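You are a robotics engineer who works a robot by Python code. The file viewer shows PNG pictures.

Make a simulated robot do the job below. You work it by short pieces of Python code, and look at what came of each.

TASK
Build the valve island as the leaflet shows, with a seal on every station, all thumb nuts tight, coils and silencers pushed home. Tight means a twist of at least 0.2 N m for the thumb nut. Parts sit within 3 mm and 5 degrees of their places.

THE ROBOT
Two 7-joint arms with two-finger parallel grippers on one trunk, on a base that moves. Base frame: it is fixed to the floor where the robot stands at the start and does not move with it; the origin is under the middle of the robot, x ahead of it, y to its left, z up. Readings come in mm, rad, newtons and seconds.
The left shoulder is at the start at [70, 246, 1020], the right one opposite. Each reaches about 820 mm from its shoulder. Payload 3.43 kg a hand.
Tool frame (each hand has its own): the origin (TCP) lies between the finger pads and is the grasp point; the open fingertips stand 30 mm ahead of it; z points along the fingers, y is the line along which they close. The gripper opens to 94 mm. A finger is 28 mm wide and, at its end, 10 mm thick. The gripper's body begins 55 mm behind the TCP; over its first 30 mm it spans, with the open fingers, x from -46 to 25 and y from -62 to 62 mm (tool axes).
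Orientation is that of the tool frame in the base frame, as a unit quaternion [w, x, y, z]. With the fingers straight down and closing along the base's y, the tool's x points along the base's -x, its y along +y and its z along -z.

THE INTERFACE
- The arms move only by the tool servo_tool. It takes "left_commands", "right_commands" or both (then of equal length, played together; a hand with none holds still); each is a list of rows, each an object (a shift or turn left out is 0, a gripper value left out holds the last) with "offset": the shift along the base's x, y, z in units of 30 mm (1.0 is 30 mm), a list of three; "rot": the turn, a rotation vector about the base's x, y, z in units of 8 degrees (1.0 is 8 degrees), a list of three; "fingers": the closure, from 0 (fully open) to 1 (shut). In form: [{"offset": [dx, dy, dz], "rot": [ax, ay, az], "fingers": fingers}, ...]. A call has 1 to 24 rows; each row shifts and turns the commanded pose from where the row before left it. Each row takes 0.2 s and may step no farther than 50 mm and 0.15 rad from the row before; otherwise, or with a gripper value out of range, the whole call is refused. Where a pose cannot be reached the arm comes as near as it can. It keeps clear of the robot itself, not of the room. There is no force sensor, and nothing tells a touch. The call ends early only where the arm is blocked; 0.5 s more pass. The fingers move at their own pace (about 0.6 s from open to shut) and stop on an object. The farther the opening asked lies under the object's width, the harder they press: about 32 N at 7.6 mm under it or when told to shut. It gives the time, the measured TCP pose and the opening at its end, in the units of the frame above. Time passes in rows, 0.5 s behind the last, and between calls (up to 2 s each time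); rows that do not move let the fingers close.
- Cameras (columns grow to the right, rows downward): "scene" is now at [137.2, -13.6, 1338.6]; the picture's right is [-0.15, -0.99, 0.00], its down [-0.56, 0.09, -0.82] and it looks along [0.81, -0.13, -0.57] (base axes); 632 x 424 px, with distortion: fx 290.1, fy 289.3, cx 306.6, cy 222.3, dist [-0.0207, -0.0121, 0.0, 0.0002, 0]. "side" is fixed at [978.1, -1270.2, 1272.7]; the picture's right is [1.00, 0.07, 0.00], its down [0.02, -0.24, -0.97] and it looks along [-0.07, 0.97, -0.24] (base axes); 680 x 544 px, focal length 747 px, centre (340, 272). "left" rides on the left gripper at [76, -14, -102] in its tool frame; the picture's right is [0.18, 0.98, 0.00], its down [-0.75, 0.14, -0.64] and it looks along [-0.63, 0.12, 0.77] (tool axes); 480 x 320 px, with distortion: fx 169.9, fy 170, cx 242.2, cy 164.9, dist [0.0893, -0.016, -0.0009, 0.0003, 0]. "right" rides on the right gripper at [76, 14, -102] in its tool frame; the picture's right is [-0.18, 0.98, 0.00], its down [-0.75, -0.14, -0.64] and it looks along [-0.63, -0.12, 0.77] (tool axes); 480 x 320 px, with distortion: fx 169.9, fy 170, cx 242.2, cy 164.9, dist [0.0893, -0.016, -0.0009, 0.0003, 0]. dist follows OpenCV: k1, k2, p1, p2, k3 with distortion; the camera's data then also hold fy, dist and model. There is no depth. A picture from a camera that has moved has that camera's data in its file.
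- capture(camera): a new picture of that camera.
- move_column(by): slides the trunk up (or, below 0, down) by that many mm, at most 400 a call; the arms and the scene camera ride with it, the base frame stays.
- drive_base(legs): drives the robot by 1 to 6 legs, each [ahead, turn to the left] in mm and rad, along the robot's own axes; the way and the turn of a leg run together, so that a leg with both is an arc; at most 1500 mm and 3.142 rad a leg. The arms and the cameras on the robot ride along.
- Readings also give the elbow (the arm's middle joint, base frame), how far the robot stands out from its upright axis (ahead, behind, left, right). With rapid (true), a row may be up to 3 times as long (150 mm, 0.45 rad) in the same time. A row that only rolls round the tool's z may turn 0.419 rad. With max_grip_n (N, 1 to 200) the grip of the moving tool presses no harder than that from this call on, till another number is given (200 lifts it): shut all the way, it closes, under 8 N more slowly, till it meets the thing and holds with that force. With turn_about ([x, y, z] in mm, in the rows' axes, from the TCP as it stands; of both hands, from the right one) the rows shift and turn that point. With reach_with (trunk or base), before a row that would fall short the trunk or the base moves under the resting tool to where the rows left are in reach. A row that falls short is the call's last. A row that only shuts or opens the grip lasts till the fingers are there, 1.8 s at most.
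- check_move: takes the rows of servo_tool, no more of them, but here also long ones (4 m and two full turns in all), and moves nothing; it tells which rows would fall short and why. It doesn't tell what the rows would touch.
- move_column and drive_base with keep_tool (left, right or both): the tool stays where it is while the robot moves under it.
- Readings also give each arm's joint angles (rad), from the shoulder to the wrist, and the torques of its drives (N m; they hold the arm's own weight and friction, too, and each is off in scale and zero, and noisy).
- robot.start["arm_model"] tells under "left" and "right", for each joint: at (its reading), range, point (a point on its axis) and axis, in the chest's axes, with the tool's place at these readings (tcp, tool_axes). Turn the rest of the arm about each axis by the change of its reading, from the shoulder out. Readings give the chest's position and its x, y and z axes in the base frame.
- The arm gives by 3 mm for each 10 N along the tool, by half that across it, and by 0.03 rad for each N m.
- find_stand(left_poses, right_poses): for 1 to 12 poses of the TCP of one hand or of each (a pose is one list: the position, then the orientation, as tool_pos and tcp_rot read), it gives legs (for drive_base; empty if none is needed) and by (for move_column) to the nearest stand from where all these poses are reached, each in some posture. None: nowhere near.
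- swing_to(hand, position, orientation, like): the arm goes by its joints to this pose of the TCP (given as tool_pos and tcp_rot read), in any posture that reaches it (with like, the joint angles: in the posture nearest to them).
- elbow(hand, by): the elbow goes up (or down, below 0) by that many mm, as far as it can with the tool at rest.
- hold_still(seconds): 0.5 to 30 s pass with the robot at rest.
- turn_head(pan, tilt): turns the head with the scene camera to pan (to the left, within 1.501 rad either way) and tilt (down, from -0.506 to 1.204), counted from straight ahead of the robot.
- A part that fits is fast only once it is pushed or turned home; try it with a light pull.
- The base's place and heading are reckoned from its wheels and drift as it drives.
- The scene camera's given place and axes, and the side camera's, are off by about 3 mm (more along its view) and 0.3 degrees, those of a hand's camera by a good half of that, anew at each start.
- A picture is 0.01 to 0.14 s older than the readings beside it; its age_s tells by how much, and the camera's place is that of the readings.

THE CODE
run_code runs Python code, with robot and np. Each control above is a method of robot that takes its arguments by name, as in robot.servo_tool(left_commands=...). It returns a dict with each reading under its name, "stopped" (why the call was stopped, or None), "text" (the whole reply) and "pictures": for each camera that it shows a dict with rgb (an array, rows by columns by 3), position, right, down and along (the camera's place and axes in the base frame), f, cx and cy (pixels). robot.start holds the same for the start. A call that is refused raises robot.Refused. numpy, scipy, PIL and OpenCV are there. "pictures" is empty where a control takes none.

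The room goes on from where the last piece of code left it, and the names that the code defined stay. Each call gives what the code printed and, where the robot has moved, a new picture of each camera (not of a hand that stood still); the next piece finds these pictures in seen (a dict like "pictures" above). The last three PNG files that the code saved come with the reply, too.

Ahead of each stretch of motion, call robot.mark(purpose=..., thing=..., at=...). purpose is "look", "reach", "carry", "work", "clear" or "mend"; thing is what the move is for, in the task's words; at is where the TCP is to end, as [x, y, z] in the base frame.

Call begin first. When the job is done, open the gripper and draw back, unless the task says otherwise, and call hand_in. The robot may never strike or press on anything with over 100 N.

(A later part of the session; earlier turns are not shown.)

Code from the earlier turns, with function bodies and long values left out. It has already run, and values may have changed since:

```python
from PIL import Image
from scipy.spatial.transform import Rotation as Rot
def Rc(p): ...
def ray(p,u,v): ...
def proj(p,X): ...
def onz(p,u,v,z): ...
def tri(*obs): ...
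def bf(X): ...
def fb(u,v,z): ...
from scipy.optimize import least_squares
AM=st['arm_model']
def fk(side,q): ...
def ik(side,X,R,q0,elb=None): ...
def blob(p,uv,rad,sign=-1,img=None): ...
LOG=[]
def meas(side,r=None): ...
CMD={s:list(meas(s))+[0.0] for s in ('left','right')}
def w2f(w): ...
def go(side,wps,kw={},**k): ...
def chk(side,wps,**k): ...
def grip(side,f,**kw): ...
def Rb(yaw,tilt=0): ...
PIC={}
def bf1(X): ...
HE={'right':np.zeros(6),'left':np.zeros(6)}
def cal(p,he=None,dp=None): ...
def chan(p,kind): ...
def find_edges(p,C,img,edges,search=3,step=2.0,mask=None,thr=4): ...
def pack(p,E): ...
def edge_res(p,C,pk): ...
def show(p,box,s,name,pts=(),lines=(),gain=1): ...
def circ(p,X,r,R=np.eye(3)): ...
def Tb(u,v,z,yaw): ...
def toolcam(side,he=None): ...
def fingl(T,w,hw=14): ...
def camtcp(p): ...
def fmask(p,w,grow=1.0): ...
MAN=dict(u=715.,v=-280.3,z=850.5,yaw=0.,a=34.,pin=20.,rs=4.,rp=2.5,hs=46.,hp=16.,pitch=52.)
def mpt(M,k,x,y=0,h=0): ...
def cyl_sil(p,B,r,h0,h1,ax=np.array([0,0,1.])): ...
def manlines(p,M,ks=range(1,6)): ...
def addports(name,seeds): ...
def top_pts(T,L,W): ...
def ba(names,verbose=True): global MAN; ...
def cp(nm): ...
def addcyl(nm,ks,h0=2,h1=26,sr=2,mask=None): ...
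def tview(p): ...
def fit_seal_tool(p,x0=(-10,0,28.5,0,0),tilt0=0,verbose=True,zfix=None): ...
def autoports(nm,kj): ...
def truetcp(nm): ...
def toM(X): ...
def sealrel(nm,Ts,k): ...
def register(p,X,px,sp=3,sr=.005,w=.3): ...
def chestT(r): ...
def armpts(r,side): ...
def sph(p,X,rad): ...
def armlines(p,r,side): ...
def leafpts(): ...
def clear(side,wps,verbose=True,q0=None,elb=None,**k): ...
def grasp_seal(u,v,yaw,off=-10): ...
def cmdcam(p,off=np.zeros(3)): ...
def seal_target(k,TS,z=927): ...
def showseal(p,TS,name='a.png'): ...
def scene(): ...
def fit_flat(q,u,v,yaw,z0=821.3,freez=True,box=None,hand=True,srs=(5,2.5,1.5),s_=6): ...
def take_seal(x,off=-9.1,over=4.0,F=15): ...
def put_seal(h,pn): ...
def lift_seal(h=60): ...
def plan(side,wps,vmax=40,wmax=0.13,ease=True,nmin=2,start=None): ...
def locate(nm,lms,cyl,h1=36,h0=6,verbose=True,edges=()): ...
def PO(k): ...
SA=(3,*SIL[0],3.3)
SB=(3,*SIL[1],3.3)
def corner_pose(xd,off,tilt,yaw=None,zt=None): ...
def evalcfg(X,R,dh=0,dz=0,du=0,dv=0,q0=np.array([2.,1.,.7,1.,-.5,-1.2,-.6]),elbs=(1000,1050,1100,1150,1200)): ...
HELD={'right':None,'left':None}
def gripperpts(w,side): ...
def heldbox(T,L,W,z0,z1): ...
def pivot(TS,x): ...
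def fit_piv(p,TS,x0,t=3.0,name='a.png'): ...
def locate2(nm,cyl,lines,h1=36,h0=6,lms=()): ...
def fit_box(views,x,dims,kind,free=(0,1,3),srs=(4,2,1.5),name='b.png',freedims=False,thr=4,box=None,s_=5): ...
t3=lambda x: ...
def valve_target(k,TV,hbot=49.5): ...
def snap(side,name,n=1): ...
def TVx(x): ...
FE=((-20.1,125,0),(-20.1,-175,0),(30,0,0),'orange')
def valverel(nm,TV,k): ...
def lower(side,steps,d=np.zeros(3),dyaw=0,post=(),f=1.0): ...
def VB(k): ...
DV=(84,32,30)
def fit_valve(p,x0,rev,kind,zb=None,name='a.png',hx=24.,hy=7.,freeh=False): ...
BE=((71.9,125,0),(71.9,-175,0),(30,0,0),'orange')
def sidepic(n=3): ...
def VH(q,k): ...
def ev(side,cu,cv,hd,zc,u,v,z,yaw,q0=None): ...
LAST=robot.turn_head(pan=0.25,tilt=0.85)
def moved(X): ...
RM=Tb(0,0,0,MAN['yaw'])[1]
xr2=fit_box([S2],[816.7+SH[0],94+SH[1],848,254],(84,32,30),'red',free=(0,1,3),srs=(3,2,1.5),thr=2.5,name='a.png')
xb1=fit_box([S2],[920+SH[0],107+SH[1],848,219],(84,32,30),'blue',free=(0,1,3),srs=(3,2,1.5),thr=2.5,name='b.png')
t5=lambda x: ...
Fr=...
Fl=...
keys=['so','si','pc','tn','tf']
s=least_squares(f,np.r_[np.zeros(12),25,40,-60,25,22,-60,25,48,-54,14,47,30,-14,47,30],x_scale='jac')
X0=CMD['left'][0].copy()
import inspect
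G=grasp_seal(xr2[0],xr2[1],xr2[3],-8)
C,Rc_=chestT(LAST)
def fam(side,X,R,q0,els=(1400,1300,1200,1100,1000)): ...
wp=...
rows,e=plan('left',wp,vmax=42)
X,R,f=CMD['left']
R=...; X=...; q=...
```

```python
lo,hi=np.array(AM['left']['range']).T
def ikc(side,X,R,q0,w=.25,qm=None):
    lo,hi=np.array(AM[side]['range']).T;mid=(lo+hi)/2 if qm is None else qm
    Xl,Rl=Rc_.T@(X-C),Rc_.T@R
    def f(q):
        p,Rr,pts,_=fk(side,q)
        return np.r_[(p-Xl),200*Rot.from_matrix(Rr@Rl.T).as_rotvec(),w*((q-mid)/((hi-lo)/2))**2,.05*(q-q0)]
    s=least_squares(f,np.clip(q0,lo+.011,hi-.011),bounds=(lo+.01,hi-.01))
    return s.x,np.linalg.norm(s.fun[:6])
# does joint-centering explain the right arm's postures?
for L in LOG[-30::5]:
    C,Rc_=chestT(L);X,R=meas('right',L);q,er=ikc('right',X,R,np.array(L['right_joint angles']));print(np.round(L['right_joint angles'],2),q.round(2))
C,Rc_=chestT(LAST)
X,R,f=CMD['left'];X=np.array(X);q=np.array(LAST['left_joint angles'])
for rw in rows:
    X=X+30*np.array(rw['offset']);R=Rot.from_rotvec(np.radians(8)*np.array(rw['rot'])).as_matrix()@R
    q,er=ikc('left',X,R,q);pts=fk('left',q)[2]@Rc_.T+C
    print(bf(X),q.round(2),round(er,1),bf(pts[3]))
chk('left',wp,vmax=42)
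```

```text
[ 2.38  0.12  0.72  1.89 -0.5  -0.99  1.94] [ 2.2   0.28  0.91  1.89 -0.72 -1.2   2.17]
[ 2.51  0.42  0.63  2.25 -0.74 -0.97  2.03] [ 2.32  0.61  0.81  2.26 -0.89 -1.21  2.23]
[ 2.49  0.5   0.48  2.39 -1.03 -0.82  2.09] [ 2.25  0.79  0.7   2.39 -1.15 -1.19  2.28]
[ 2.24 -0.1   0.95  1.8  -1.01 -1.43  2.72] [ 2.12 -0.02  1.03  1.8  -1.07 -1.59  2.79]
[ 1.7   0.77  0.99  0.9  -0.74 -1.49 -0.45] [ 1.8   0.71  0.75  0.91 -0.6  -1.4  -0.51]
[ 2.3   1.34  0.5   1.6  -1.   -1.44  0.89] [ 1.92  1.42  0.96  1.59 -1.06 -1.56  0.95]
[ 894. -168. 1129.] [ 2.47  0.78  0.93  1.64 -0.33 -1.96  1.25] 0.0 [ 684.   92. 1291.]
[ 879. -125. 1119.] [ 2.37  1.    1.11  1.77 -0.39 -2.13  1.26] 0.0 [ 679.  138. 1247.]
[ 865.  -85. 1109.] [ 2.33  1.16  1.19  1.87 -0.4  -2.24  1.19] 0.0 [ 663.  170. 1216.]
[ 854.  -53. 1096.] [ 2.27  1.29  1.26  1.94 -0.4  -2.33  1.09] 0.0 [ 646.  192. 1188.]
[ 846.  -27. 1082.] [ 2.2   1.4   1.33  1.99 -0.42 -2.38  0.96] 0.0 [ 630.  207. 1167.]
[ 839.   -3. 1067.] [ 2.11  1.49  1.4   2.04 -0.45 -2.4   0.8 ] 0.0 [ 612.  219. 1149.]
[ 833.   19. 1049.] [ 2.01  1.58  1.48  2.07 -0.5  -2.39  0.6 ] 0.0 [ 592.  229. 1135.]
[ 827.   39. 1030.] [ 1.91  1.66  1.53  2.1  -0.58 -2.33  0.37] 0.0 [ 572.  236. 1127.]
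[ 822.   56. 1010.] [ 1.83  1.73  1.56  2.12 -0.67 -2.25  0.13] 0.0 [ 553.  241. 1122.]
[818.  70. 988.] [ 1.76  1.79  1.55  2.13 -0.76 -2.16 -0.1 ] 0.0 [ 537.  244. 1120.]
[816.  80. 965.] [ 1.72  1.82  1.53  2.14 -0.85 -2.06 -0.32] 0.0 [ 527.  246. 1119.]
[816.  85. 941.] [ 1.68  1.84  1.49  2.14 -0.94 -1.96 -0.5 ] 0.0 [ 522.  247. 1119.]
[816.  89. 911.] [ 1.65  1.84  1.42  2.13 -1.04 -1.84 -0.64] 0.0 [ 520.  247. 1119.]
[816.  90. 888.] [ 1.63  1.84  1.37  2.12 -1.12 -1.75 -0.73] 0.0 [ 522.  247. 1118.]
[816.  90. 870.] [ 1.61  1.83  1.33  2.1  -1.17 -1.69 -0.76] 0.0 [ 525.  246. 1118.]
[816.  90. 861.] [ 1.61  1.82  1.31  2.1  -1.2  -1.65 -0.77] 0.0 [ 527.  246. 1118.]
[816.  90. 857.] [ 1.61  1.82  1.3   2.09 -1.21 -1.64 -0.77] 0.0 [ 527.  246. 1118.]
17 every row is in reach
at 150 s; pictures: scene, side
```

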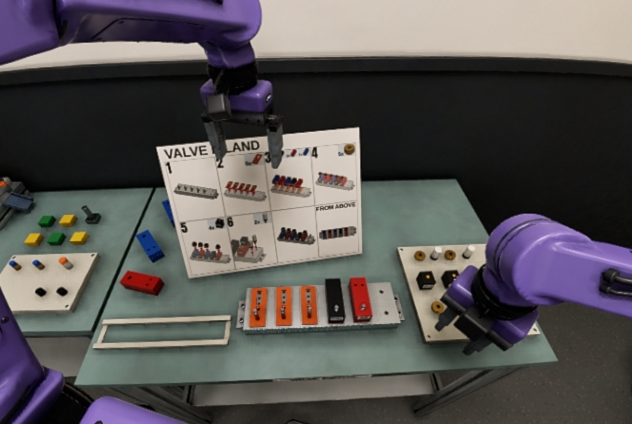

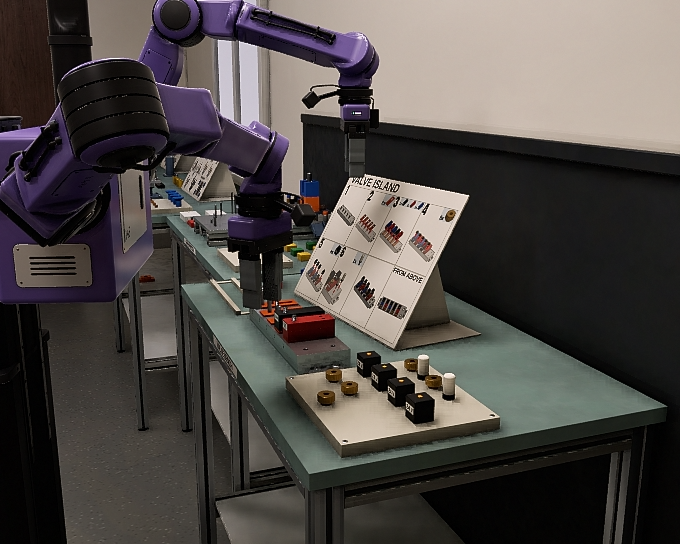

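```python
wp=[(fb(850,-40,1090),Rb(-45),w2f(60)),(G+fb(0,-6,960),Rb(-98),w2f(50)),(G+[0,0,905],Rb(xr2[3]),None,28)]
clear('left',wp,vmax=42,elb=1330)
robot.mark(purpose='reach',thing='red valve for station 2',at=(G+[0,0,857.5]).tolist())
go('left',wp,vmax=42,kw=dict(max_grip_n=25))
print(LAST['left_joint angles'],bf(LAST['left_elbow']))
snap('left','l2',2)
x_=fit_box([cmdcam(PIC['l2'],np.array([0,0,.7]))],xr2,DV,'red')
Image.fromarray(PIC['l2']['rgb'].astype(np.uint8)).resize((960,640)).save('c.png')
```

```text
n 15 grip/wrist/forearm-leaflet, wall: [ 62. 127. 135. 218.] at [ 5 14 14  0] ik err 20.5 q [ 0.02  2.33  2.56  2.13 -0.77 -0.93 -1.22] elb [ 568.  165. 1315.]
left t 154.2 uvz [815.8  89.4 904.8] err [-0.2 -0.1 -0.2] rot err [ 0.15  0.17 -0.32] w 50.0 q [ 2.58  2.05  0.69  2.12 -1.03 -2.32 -0.49] elb [ 520.  225. 1019.] stop None
[2.578, 2.046, 0.686, 2.117, -1.035, -2.316, -0.487] [ 520.  225. 1019.]
box [813.217  84.34  255.267] 0.08 98
at 154 s; pictures: scene, left, side, b.png, c.png
```

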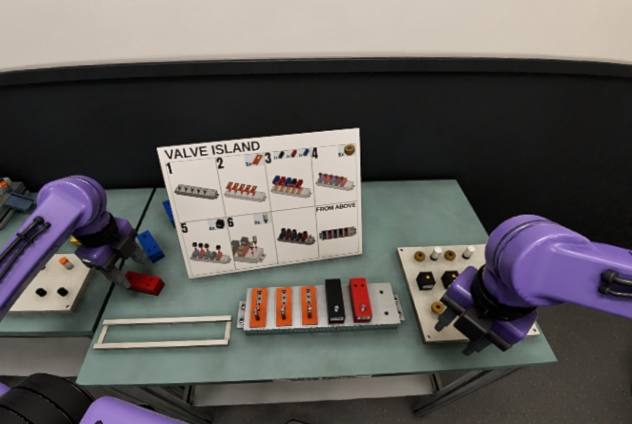

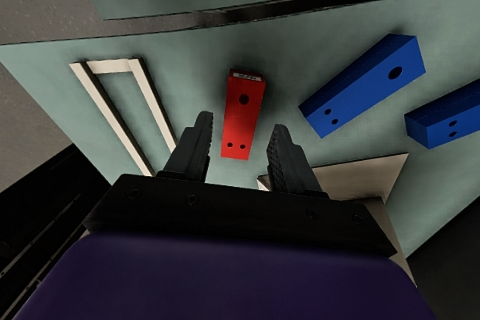

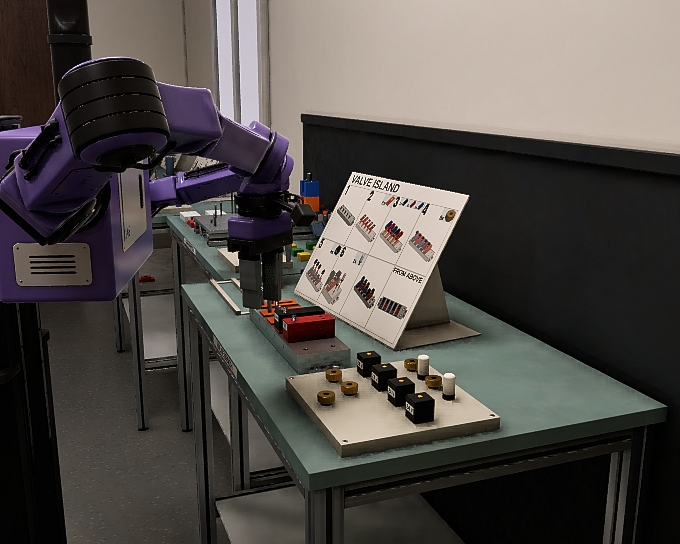

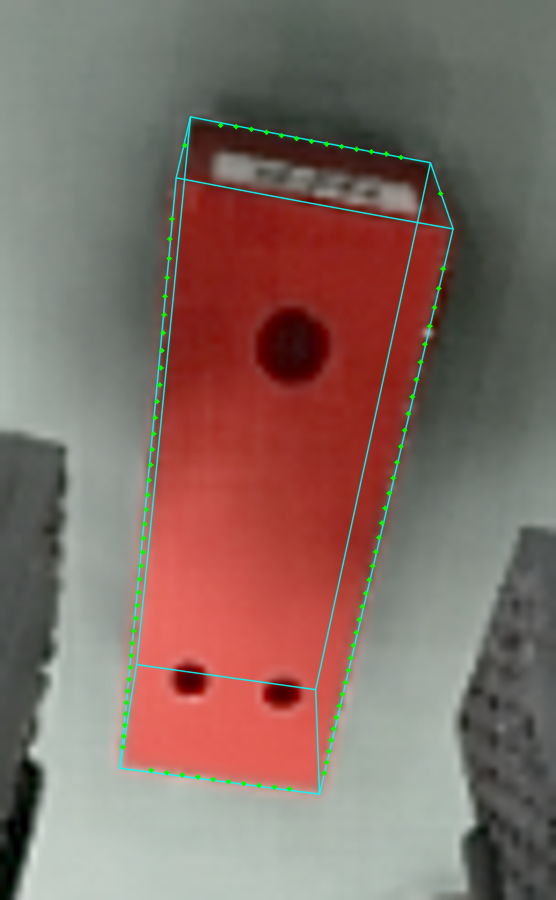

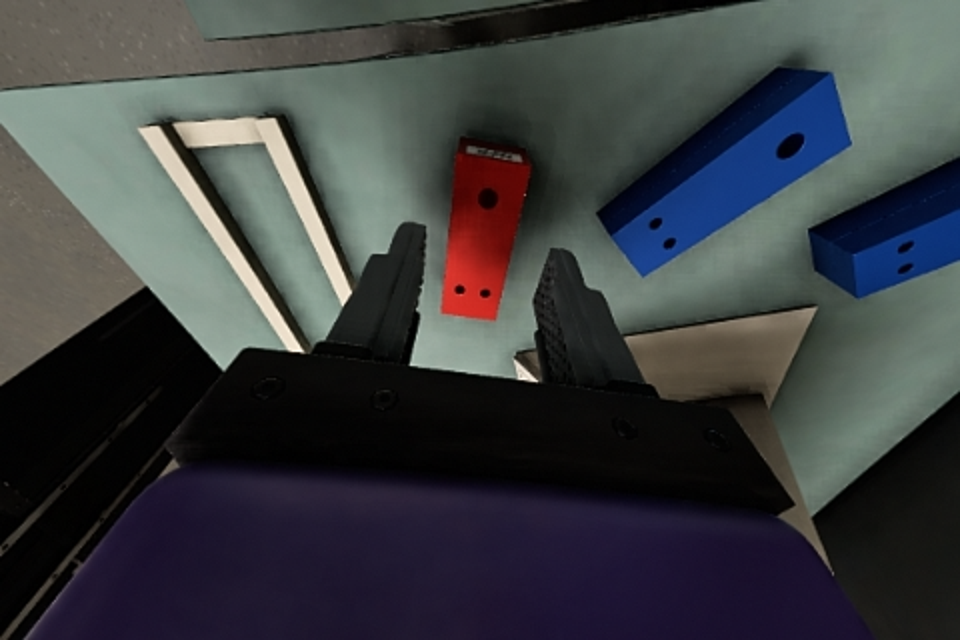

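```python
xr2=x_
q_=cmdcam(PIC['l2'],np.array([0,0,.3]))
xb1=fit_box([q_],[917.2,98.3,848,218.9],DV,'blue',name='b.png')
for px in [(453,123.5),(453,134.5),(404,114),(428,148),(406,136)]:
    print(px,bf1(onz(q_,px,848)),bf1(onz(q_,px,818)))
G=grasp_seal(xr2[0],xr2[1],xr2[3],-8)
go('left',[(G+[0,0,885],Rb(xr2[3]),None,20),(G+[0,0,857.5],None,None,14)])
grip('left',1.0,max_grip_n=25)
snap('left','l3',2)
TV=fit_valve(PIC['l3'],[-8,.2,11],0,'red',zb=41.2)
```

```text
box [919.384  99.355 218.52 ] 0.14 153
Traceback (most recent call last):
  File "code93", line 5, in <module>
    print(px,bf1(onz(q_,px,848)),bf1(onz(q_,px,818)))
                 ~~~^^^^^^^^^^^
TypeError: onz() missing 1 required positional argument: 'z'
at 154 s; pictures: b.png
```

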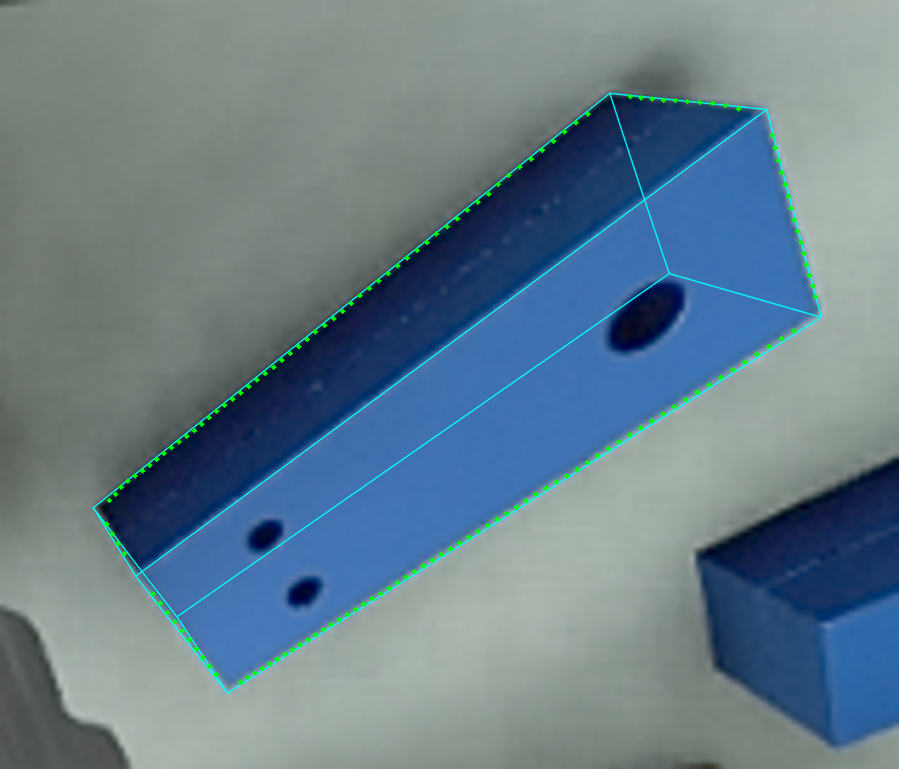

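```python
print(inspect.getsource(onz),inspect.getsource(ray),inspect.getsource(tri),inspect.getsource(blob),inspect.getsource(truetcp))
G=grasp_seal(xr2[0],xr2[1],xr2[3],-8)
go('left',[(G+[0,0,885],Rb(xr2[3]),None,20),(G+[0,0,857.5],None,None,14)])
grip('left',1.0,max_grip_n=25)
snap('left','l3',2)
TV=fit_valve(PIC['l3'],[-8,.2,11],0,'red',zb=41.2)
```

```text
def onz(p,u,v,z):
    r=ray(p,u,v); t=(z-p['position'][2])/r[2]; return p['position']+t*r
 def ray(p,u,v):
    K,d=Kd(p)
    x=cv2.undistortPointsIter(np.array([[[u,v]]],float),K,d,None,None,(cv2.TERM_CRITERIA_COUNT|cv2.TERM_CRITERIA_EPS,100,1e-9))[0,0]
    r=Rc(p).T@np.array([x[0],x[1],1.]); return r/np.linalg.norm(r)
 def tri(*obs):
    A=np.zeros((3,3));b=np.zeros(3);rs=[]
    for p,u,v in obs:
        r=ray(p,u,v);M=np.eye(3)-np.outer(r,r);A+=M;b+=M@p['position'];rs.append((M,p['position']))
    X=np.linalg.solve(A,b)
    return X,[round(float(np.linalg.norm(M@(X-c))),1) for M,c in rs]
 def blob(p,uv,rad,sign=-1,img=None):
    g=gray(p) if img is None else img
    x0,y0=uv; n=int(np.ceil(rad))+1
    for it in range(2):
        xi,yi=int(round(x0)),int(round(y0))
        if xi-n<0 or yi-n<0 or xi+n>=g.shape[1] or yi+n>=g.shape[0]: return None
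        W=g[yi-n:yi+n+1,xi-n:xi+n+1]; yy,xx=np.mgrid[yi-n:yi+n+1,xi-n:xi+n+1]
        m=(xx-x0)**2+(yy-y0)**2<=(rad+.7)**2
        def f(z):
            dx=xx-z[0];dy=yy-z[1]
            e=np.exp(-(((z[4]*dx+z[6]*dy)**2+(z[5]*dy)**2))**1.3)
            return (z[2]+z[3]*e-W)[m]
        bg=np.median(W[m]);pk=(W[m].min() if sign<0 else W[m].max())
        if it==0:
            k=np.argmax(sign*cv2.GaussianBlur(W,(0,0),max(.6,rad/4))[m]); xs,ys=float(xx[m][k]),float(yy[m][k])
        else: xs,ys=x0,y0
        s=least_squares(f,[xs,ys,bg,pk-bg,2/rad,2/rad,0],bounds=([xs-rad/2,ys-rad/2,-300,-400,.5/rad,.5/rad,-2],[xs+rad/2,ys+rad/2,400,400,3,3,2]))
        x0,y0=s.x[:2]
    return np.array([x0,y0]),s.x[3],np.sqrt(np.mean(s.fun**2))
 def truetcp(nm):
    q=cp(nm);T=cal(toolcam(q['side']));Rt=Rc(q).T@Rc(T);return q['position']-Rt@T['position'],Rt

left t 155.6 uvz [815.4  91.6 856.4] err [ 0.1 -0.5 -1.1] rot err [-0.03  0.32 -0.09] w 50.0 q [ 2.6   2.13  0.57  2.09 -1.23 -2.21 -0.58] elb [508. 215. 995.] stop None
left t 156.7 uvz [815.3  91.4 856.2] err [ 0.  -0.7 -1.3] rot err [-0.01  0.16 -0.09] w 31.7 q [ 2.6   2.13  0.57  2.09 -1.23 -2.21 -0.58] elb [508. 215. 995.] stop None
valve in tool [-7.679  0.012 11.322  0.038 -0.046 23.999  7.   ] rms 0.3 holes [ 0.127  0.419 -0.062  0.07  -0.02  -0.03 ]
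at 157 s; pictures: scene, left, side, a.png
```

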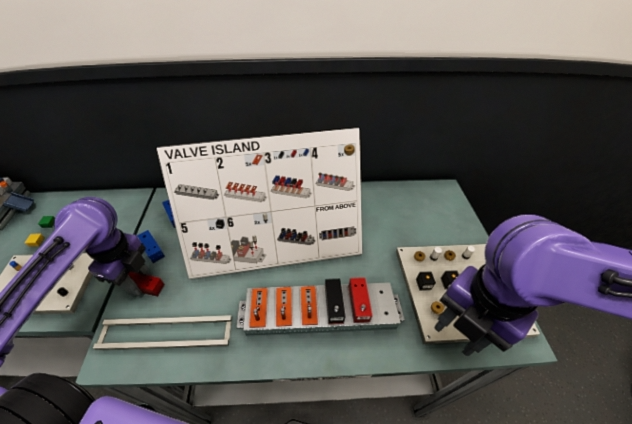

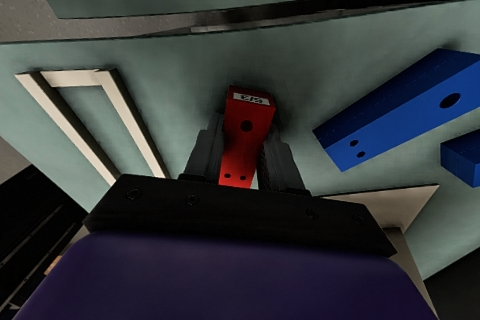

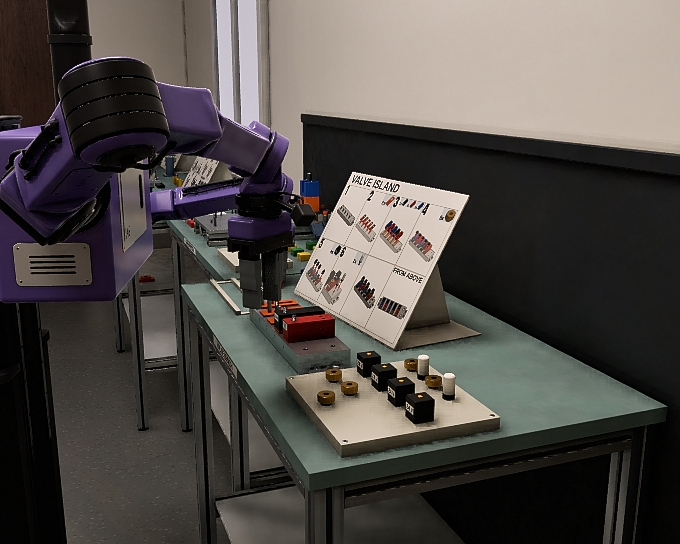

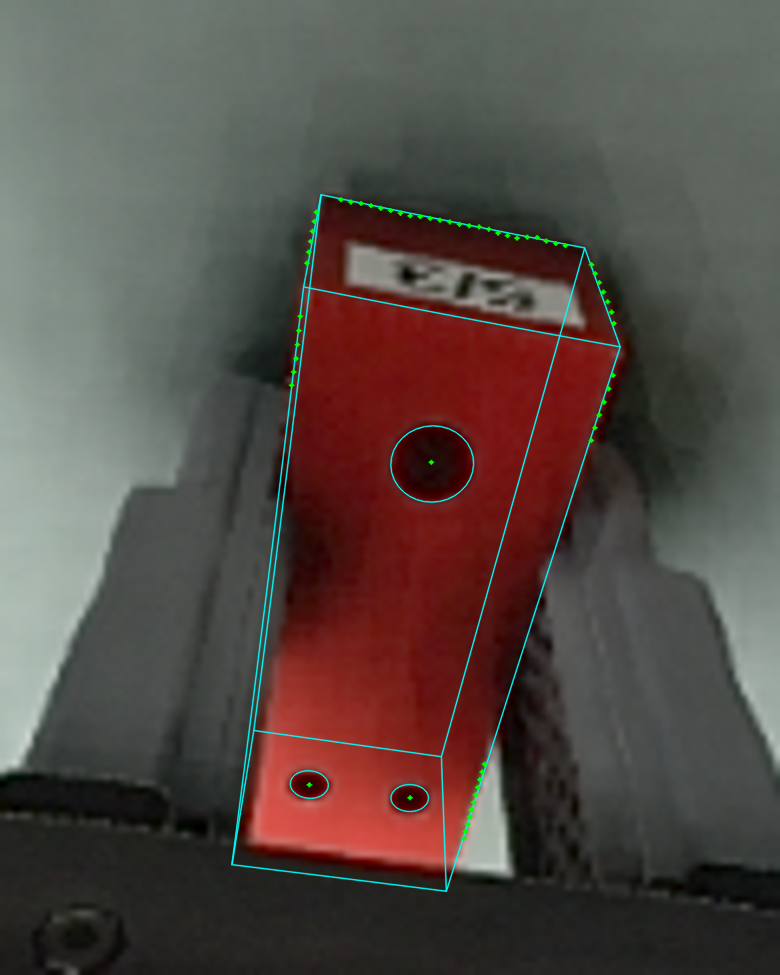

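```python
print(FE,BE,SA,SB)
HELD['left']=heldbox(TV,84,32,-30,0)
Xt,Rt=valve_target(2,TV);print(bf1(Xt))
wp=[(G+fb(-4,0,895),None,None,20),(fb(755,30,935),Rb(-72),None),(fb(728,-110,952),Rb(-25),None),(Xt+[0,0,14],Rt,None),(Xt,None,None,10)]
clear('left',wp,vmax=40);chk('left',wp,vmax=40)
```

```text
((-20.1, 125, 0), (-20.1, -175, 0), (30, 0, 0), 'orange') ((71.9, 125, 0), (71.9, -175, 0), (30, 0, 0), 'orange') (3, 1.8, -157.55, 3.3) (3, 49.8, -157.55, 3.3)
[ 729.3 -241.2  939.2]
n 20 grip/wrist/forearm-leaflet, wall: [ 56. 110. 118. 304.] at [0 0 0 0] ik err 5.6 q [ 2.36  0.64  0.81  2.28 -0.86 -1.23  1.93] elb [ 708.   54. 1288.]
20 left hand would fall short: row 12 (row 12: joint 4 at its end (1 is at the shoulder); short by 22.0 mm and 0.122 rad; another posture of the arm reaches the last pose; with reach_with the robot looks for a place from which the rows are in reach)
at 157 s; pictures: scene, side
```

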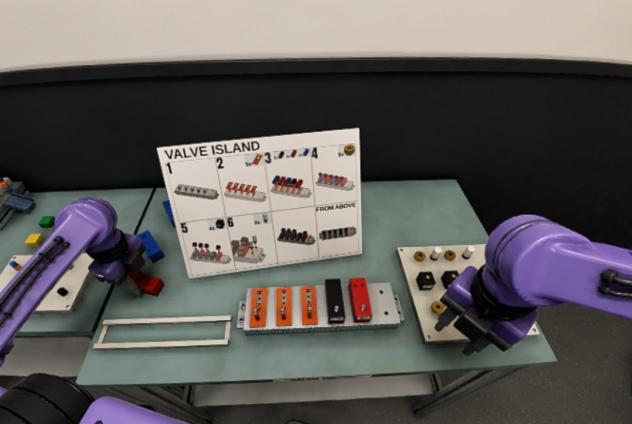

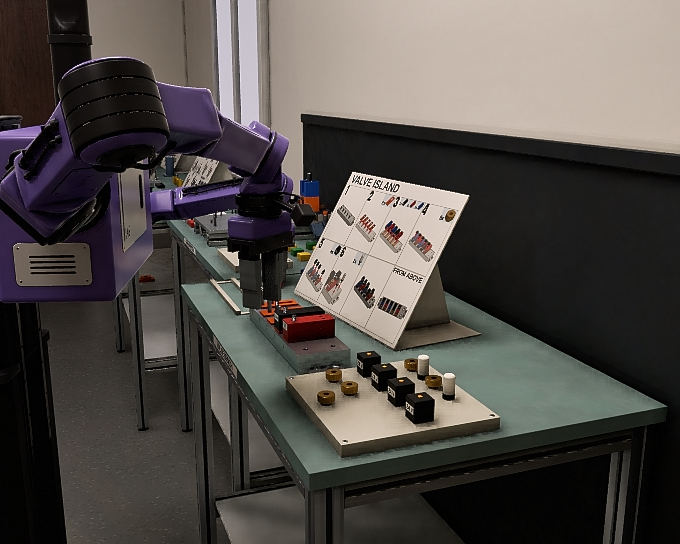

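```python
wp=[(G+fb(-3,0,895),None,None,20),(fb(785,25,940),Rb(-72),None),(fb(765,-105,955),Rb(-28),None),(Xt+[0,0,14],Rt,None),(Xt,None,None,10)]
clear('left',wp,vmax=40);chk('left',wp,vmax=40)
```

```text
n 19 grip/wrist/forearm-leaflet, wall: [ 48. 111. 119. 304.] at [5 0 0 0] ik err 0.0 q [ 2.21  0.74  0.95  2.28 -0.91 -1.38  2.03] elb [ 722.   71. 1253.]
19 every row is in reach
at 157 s; pictures: scene, side
```

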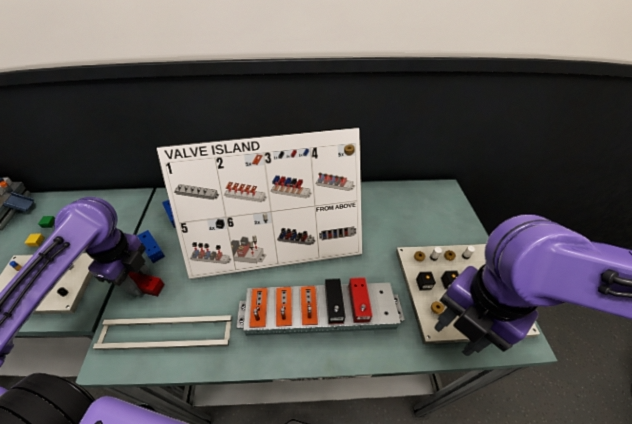

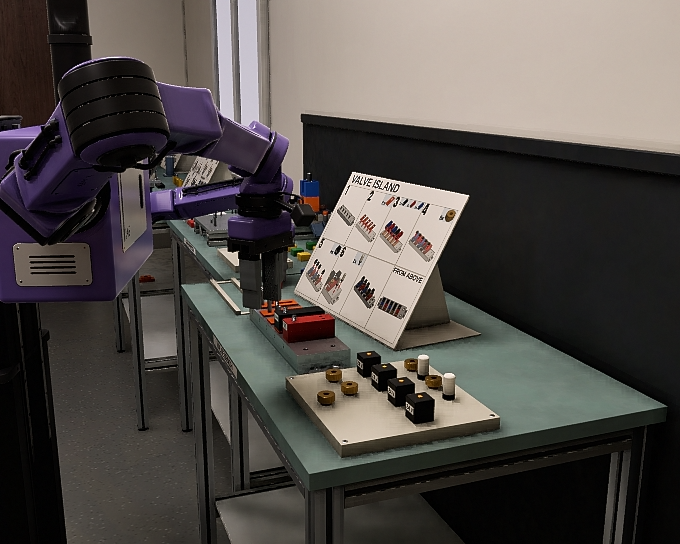

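```python
robot.mark(purpose='carry',thing='red valve to station 2',at=(Xt-[0,0,47]).tolist())
go('left',wp,vmax=40)
snap('left','l4',3)
TV=fit_valve(PIC['l4'],list(TV[0]),0,'red',zb=41.2)
pts=locate2('l4',[1,2,3],[FE])
h,pn=valverel('l4',TV,2)
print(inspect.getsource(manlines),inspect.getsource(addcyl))
q_=cp('l4');show(q_,(100,30,400,230),3.5,'b.png',pts,manlines(q_,MAN) if len(inspect.signature(manlines).parameters)>1 else manlines(q_),1.6)
```

```text
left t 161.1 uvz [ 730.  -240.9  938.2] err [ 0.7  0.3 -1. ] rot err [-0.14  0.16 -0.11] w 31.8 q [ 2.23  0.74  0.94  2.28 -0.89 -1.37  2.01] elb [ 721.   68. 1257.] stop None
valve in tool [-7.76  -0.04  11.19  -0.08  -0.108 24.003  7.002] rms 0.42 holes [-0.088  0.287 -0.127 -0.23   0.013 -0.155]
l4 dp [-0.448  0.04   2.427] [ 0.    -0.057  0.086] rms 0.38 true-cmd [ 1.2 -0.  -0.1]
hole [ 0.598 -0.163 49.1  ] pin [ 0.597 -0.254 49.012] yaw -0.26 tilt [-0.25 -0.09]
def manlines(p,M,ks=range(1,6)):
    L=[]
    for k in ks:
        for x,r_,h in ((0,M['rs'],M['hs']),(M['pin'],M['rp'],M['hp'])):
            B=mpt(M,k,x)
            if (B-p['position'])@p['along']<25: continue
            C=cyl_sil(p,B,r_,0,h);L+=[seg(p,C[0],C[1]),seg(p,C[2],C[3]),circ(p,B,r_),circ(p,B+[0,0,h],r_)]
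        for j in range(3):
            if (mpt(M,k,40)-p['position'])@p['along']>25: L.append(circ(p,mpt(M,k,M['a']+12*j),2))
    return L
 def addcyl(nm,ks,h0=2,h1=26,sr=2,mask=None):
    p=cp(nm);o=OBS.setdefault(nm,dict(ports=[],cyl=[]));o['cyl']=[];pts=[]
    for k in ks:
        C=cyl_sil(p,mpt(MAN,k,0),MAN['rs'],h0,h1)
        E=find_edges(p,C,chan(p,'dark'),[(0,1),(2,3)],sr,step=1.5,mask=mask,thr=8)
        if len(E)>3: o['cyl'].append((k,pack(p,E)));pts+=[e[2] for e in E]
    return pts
at 161 s; pictures: scene, left, side, a.png, b.png
```

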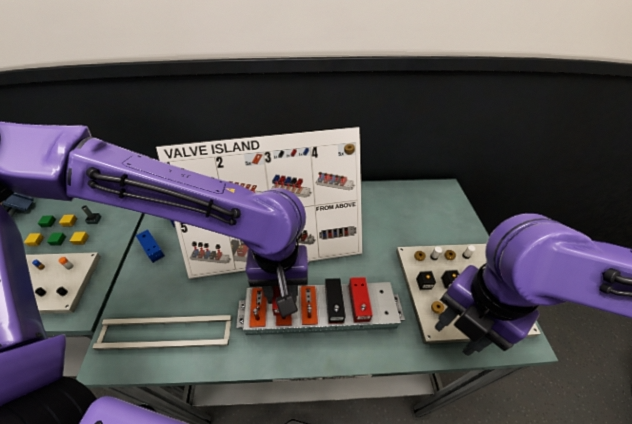

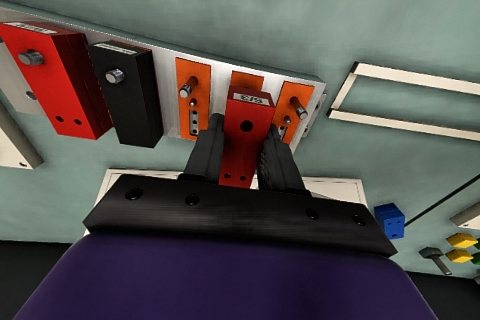

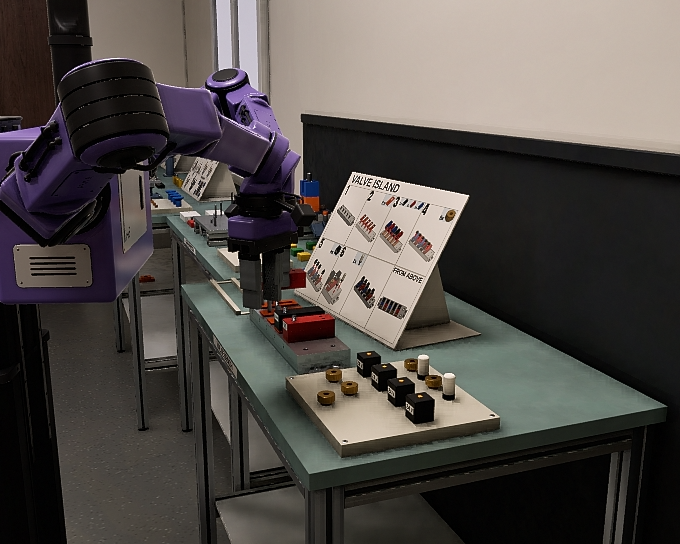

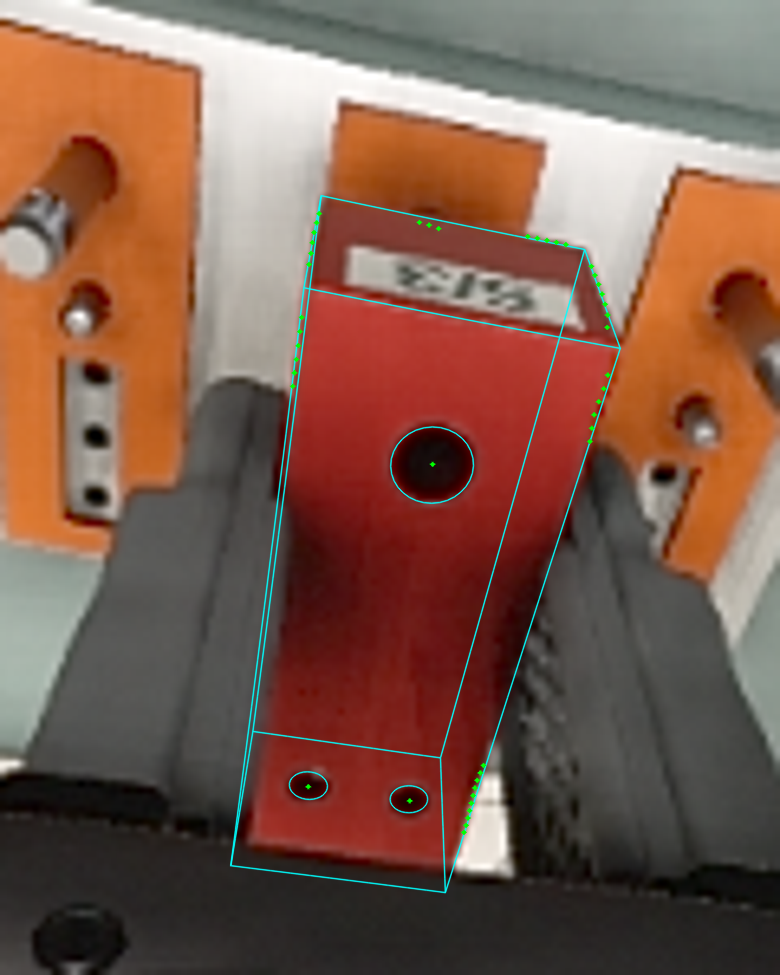

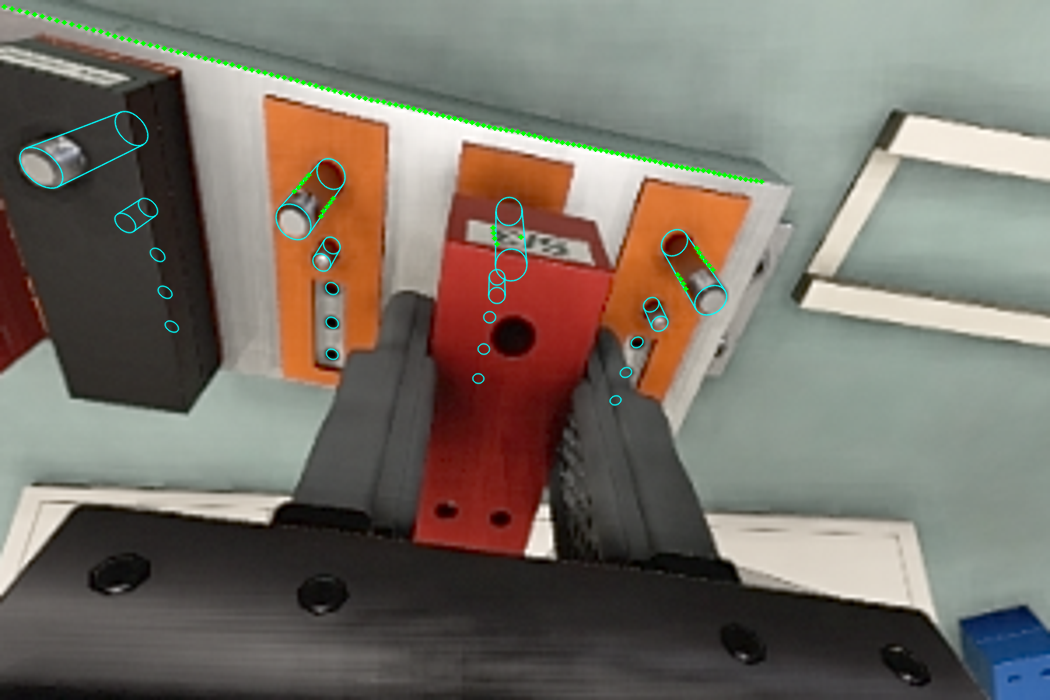

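```python
PORT=lambda k,js=(0,1,2):[(k,MAN['a']+12*j,0,2) for j in js]
TV=fit_valve(PIC['l3'],[-8,.2,11],0,'red',zb=41.2)
pts=locate2('l4',[1,3],[FE],lms=PORT(3)+PORT(1,(0,)))
h,pn=valverel('l4',TV,2)
d=-(RM@np.array([h[0],h[1],0]))
print(d)
lower('left',[6,5,4],d=d*.9,dyaw=.15)
snap('left','l5',3)
TV2=fit_valve(PIC['l5'],list(TV[0]),0,'red',zb=None)
pts=locate2('l5',[1,3],[FE],lms=PORT(3)+PORT(1,(0,)))
h,pn=valverel('l5',TV,2);print(LOG[-2]['left_joint torques'],LAST['left_joint torques'])
```

```text
valve in tool [-7.679  0.012 11.322  0.038 -0.046 23.999  7.   ] rms 0.3 holes [ 0.127  0.419 -0.062  0.07  -0.02  -0.03 ]
l4 dp [-0.581 -0.341  3.125] [-0.    -0.032  0.103] rms 1.17 true-cmd [ 1.4 -0.1 -0.9]
hole [ 0.644 -0.192 48.218] pin [ 0.644 -0.241 48.107] yaw -0.14 tilt [-0.32 -0.06]
[-0.665 -0.102 -0.   ]
left t 162.2 uvz [ 728.8 -240.   924.4] err [0.1 1.  0.2] rot err [-0.03  0.18 -0.37] w 31.8 q [ 2.21  0.72  0.92  2.28 -0.94 -1.34  2.02] elb [ 725.   63. 1252.] stop None
valve in tool [-7.558 -0.04  10.899 -0.096 -0.08  24.002  7.001] rms 0.24 holes [-0.013  0.233 -0.098 -0.151 -0.002 -0.114]
l5 dp [-1.783 -0.033  3.453] [-0.009 -0.036  0.121] rms 1.0 true-cmd [ 1.1 -0.7 -1.1]
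hole [-0.03  -0.458 32.91 ] pin [-0.03  -0.532 32.897] yaw -0.21 tilt [-0.04  0.18]
[11.49, -1.19, 7.16, -2.31, 0.01, 0.06, 0.02] [11.17, -1.47, 7.61, -1.35, 0.31, 0.66, 0.1]
at 162 s; pictures: scene, left, side, a.png
```

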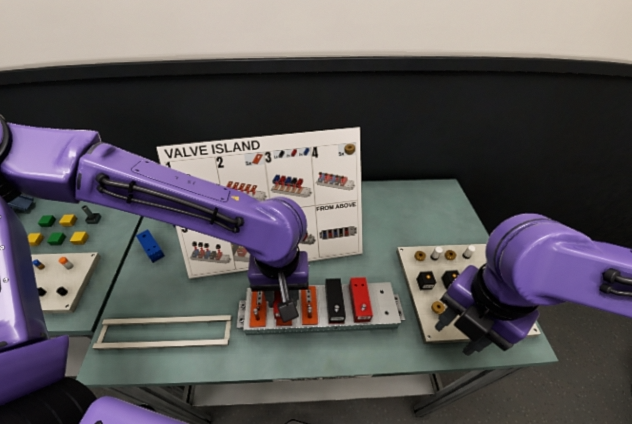

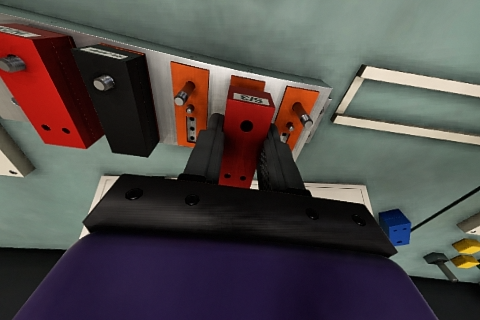

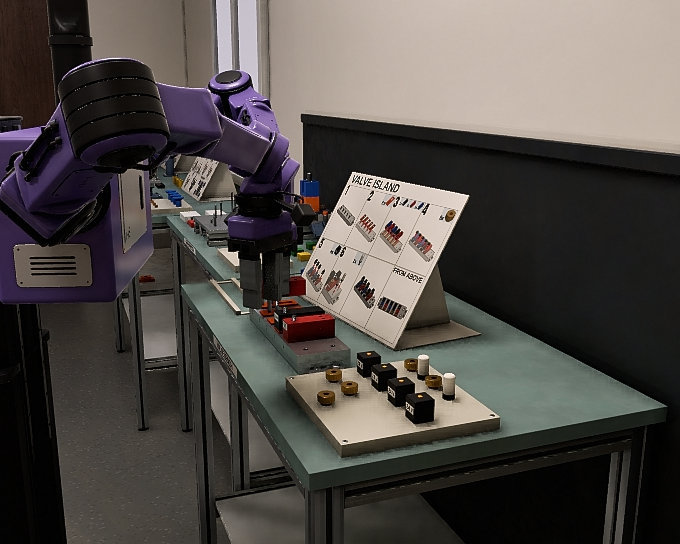

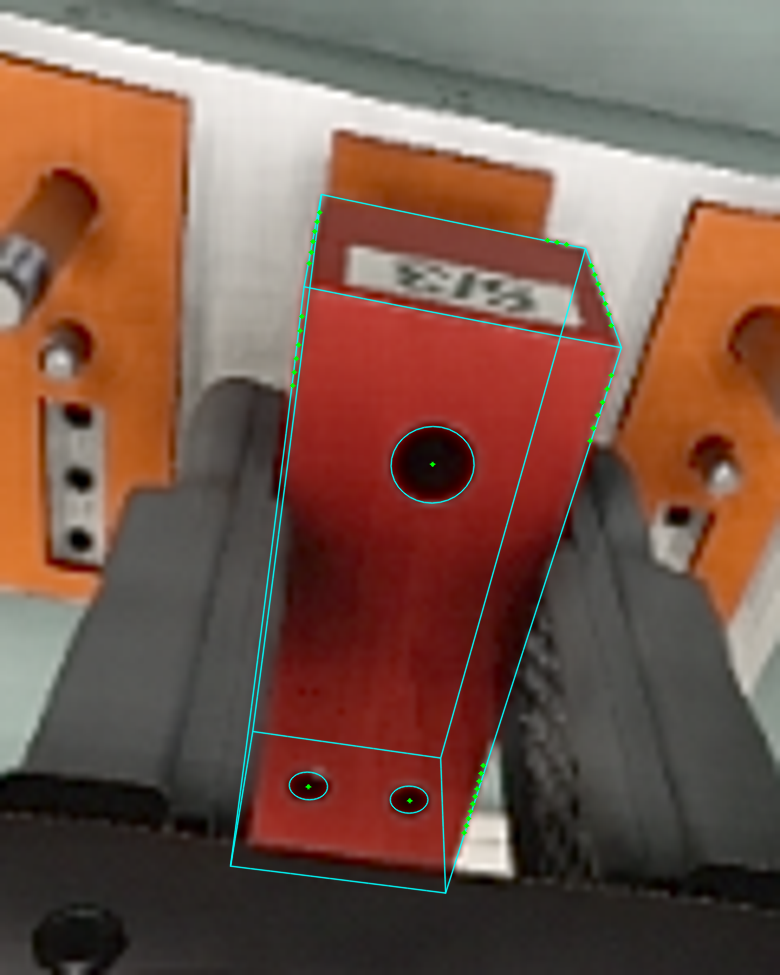

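```python
lower('left',[8,9,7,4.5,3],d=RM@np.array([0,.35,0]),dyaw=.1)
snap('left','l6',3)
TV2=fit_valve(PIC['l6'],list(TV[0]),0,'red',zb=None)
pts=locate2('l6',[1,3],[FE],lms=PORT(3,(0,1)))
h,pn=valverel('l6',TV,2);print(LOG[-2]['left_joint torques'],LAST['left_joint torques'])
```

```text
left t 163.5 uvz [ 729.1 -239.6  893.8] err [0.4 1.1 1.1] rot err [-0.12  0.05 -0.47] w 31.8 q [ 2.12  0.7   0.89  2.27 -1.07 -1.27  2.04] elb [ 734.   57. 1238.] stop None
valve in tool [-7.434 -0.036 10.588 -0.123  0.051 24.001  7.001] rms 3.68 holes [-0.068 -7.72  -0.047 -0.051 -0.001 -0.025]
l6 dp [ 0.721  3.035 -3.461] [-0.017 -0.174  1.409] rms 2.2 true-cmd [-1.1  0.8  5.9]
hole [-2.358  2.269  8.441] pin [-2.363  1.822  8.355] yaw -1.28 tilt [-0.25  0.81]
[11.17, -1.47, 7.61, -1.35, 0.31, 0.66, 0.1] [10.71, -1.19, 7.48, -0.56, 0.46, 0.71, -0.01]
at 164 s; pictures: scene, left, side, a.png
```

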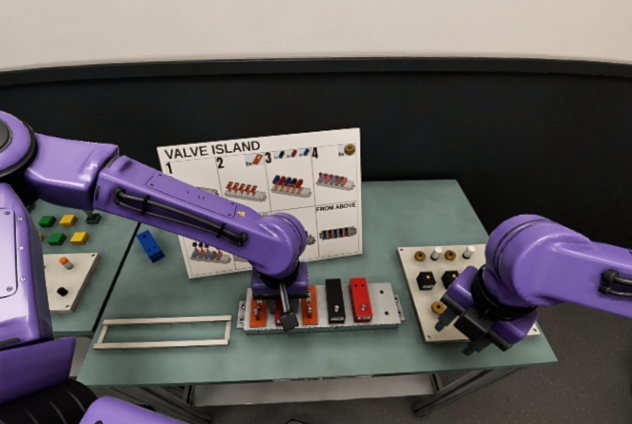

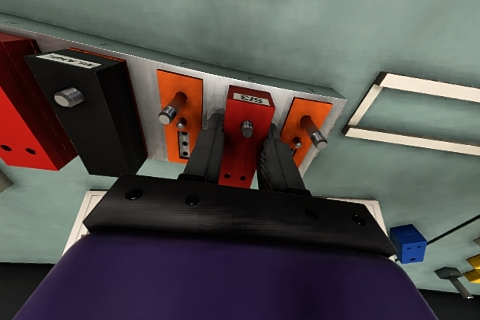

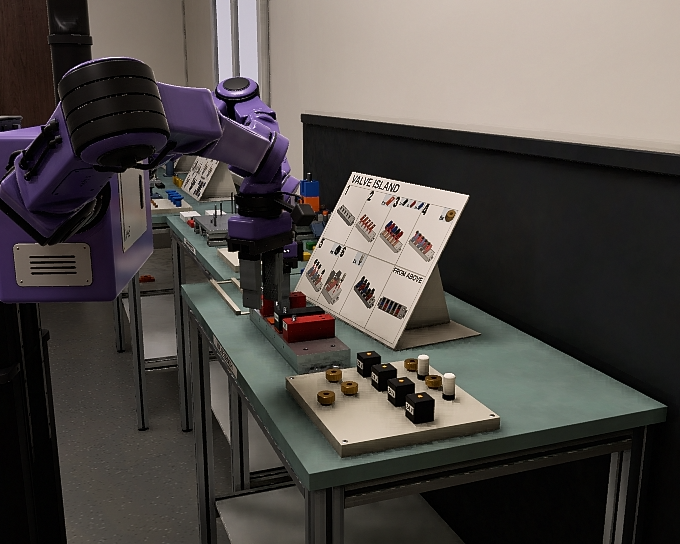

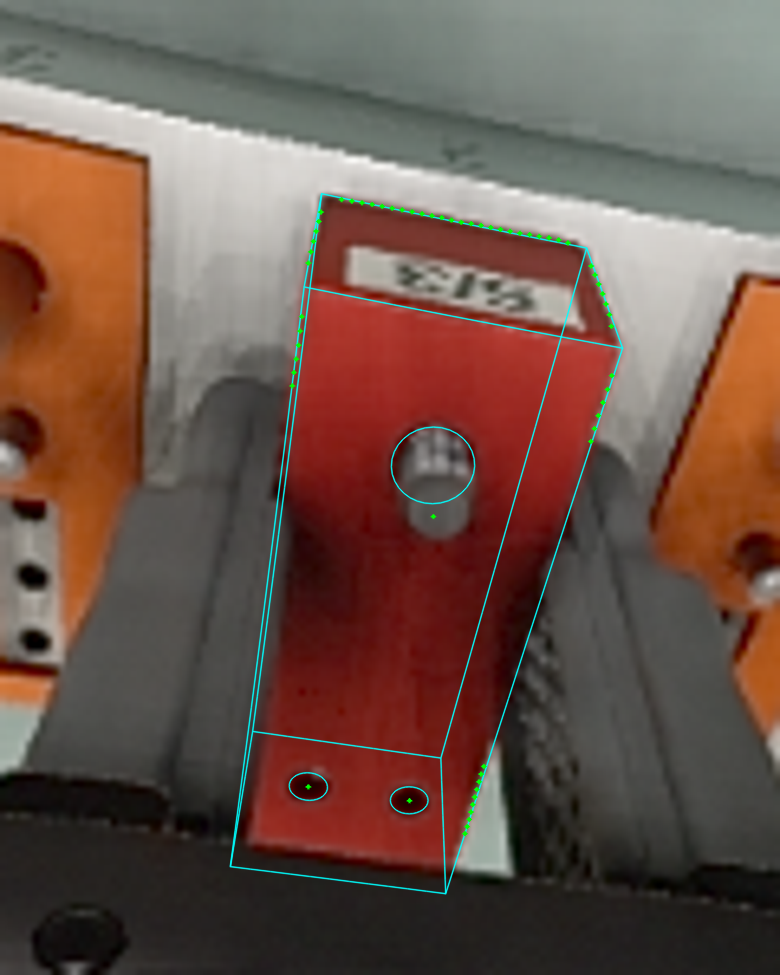

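```python
def locate3(nm,cyl,lines,lms=(),off=np.zeros(3),h1=36,h0=6,sr0=3):
    """as locate2, but starting from the commanded pose"""
    p=PIC[nm];q0=cmdcam(p,off);m=fmask(p,p['w'])
    d=np.zeros(6)
    def cam(d):
        q=dict(q0);q['position']=q0['position']+d[:3];q['right'],q['down'],q['along']=Rc(q0)@Rot.from_rotvec(d[3:]).as_matrix().T;return q
    for it in range(3):
        q=cam(d);sr=sr0 if it==0 else 1.5;pts=[];CY=[];LL=[];LX=[];LP=[]
        for k in cyl:
            k,a,b=k if isinstance(k,tuple) else (k,h0,h1)
            C=cyl_sil(q,mpt(MAN,k,0),MAN['rs'],a,b);E=find_edges(q,C,chan(q,'dark'),[(0,1),(2,3)],sr,step=1.5,mask=m,thr=8)
            if len(E)>3: CY.append((k,pack(q,E)));pts+=[e[2] for e in E]
        for A,B,Cn,ch in lines:
            C=np.array([mpt(MAN,3,*A),mpt(MAN,3,*B),mpt(MAN,3,*Cn)]);E=find_edges(q,C,chan(p,ch),[(0,1)],sr,mask=m,thr=4)
            if len(E)>3: LL.append((C,pack(q,E)));pts+=[e[2] for e in E]
        for lm in lms:
            k,x,y,rr=lm[:4];X=mpt(MAN,k,x,y,lm[4] if len(lm)>4 else 0);c=circ(q,X,rr);b=blob(q,proj(q,X)[0],max(2.5,np.ptp(c,axis=0).max()/2+1.8))
            if b is not None and b[1]<-15: LX.append(X);LP.append(b[0])
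        def f(d):
            q=cam(d);res=[d[:3]/.8,d[3:]/.002]
            if LX: res.append((proj(q,LX)-np.array(LP)).ravel()/.2)
            for k,pk in CY: res.append(edge_res(q,cyl_sil(q,mpt(MAN,k,0),MAN['rs'],0,40),pk)/.5)
            for C,pk in LL: res.append(edge_res(q,C,pk)/.8)
            return np.concatenate(res)
        s=least_squares(f,d,loss='soft_l1',f_scale=1.5,x_scale='jac');d=s.x
    q=cam(d);T=cal(toolcam(p['side']));Rt=Rc(q).T@Rc(T);Xt=q['position']-Rt@T['position']
    print(nm,'true-cmd',bf1(Xt-p['cmd'][0]),'rot',np.degrees(RM.T@d[3:]).round(2),'rms',np.std(s.fun).round(2),len(LX))
    return q,(Xt,Rt),pts+LP
def vrel(XR,TV,k):
    X,R=XR;Xs,Rs=TV
    h=toM(X+R@(Xs+Rs@[-26,0,-DV[2]]))-toM(mpt(MAN,k,0));pn=toM(X+R@(Xs+Rs@[-6,0,-DV[2]]))-toM(mpt(MAN,k,20))
    d=RM.T@R@Rs;print('hole',h,'pin',pn,'yaw',np.degrees(np.arctan2(d[1,0],d[0,0])).round(2),'tilt',np.degrees(d[2,:2]).round(2));return h,pn
q_,XR,pts=locate3('l6',[1,3],[FE],PORT(3),off=fb(1,-.5,0))
vrel(XR,TV,2)
show(q_,(40,30,360,230),3.5,'b.png',pts,manlines(q_,MAN),1.6)
```

```text
l6 true-cmd [ 1.3 -0.8 -0.5] rot [ 0.11  0.   -0.44] rms 0.37 3
hole [ 0.186 -0.282  2.04 ] pin [ 0.185 -0.35   2.04 ] yaw -0.19 tilt [-0.    0.11]
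at 164 s; pictures: b.png
```

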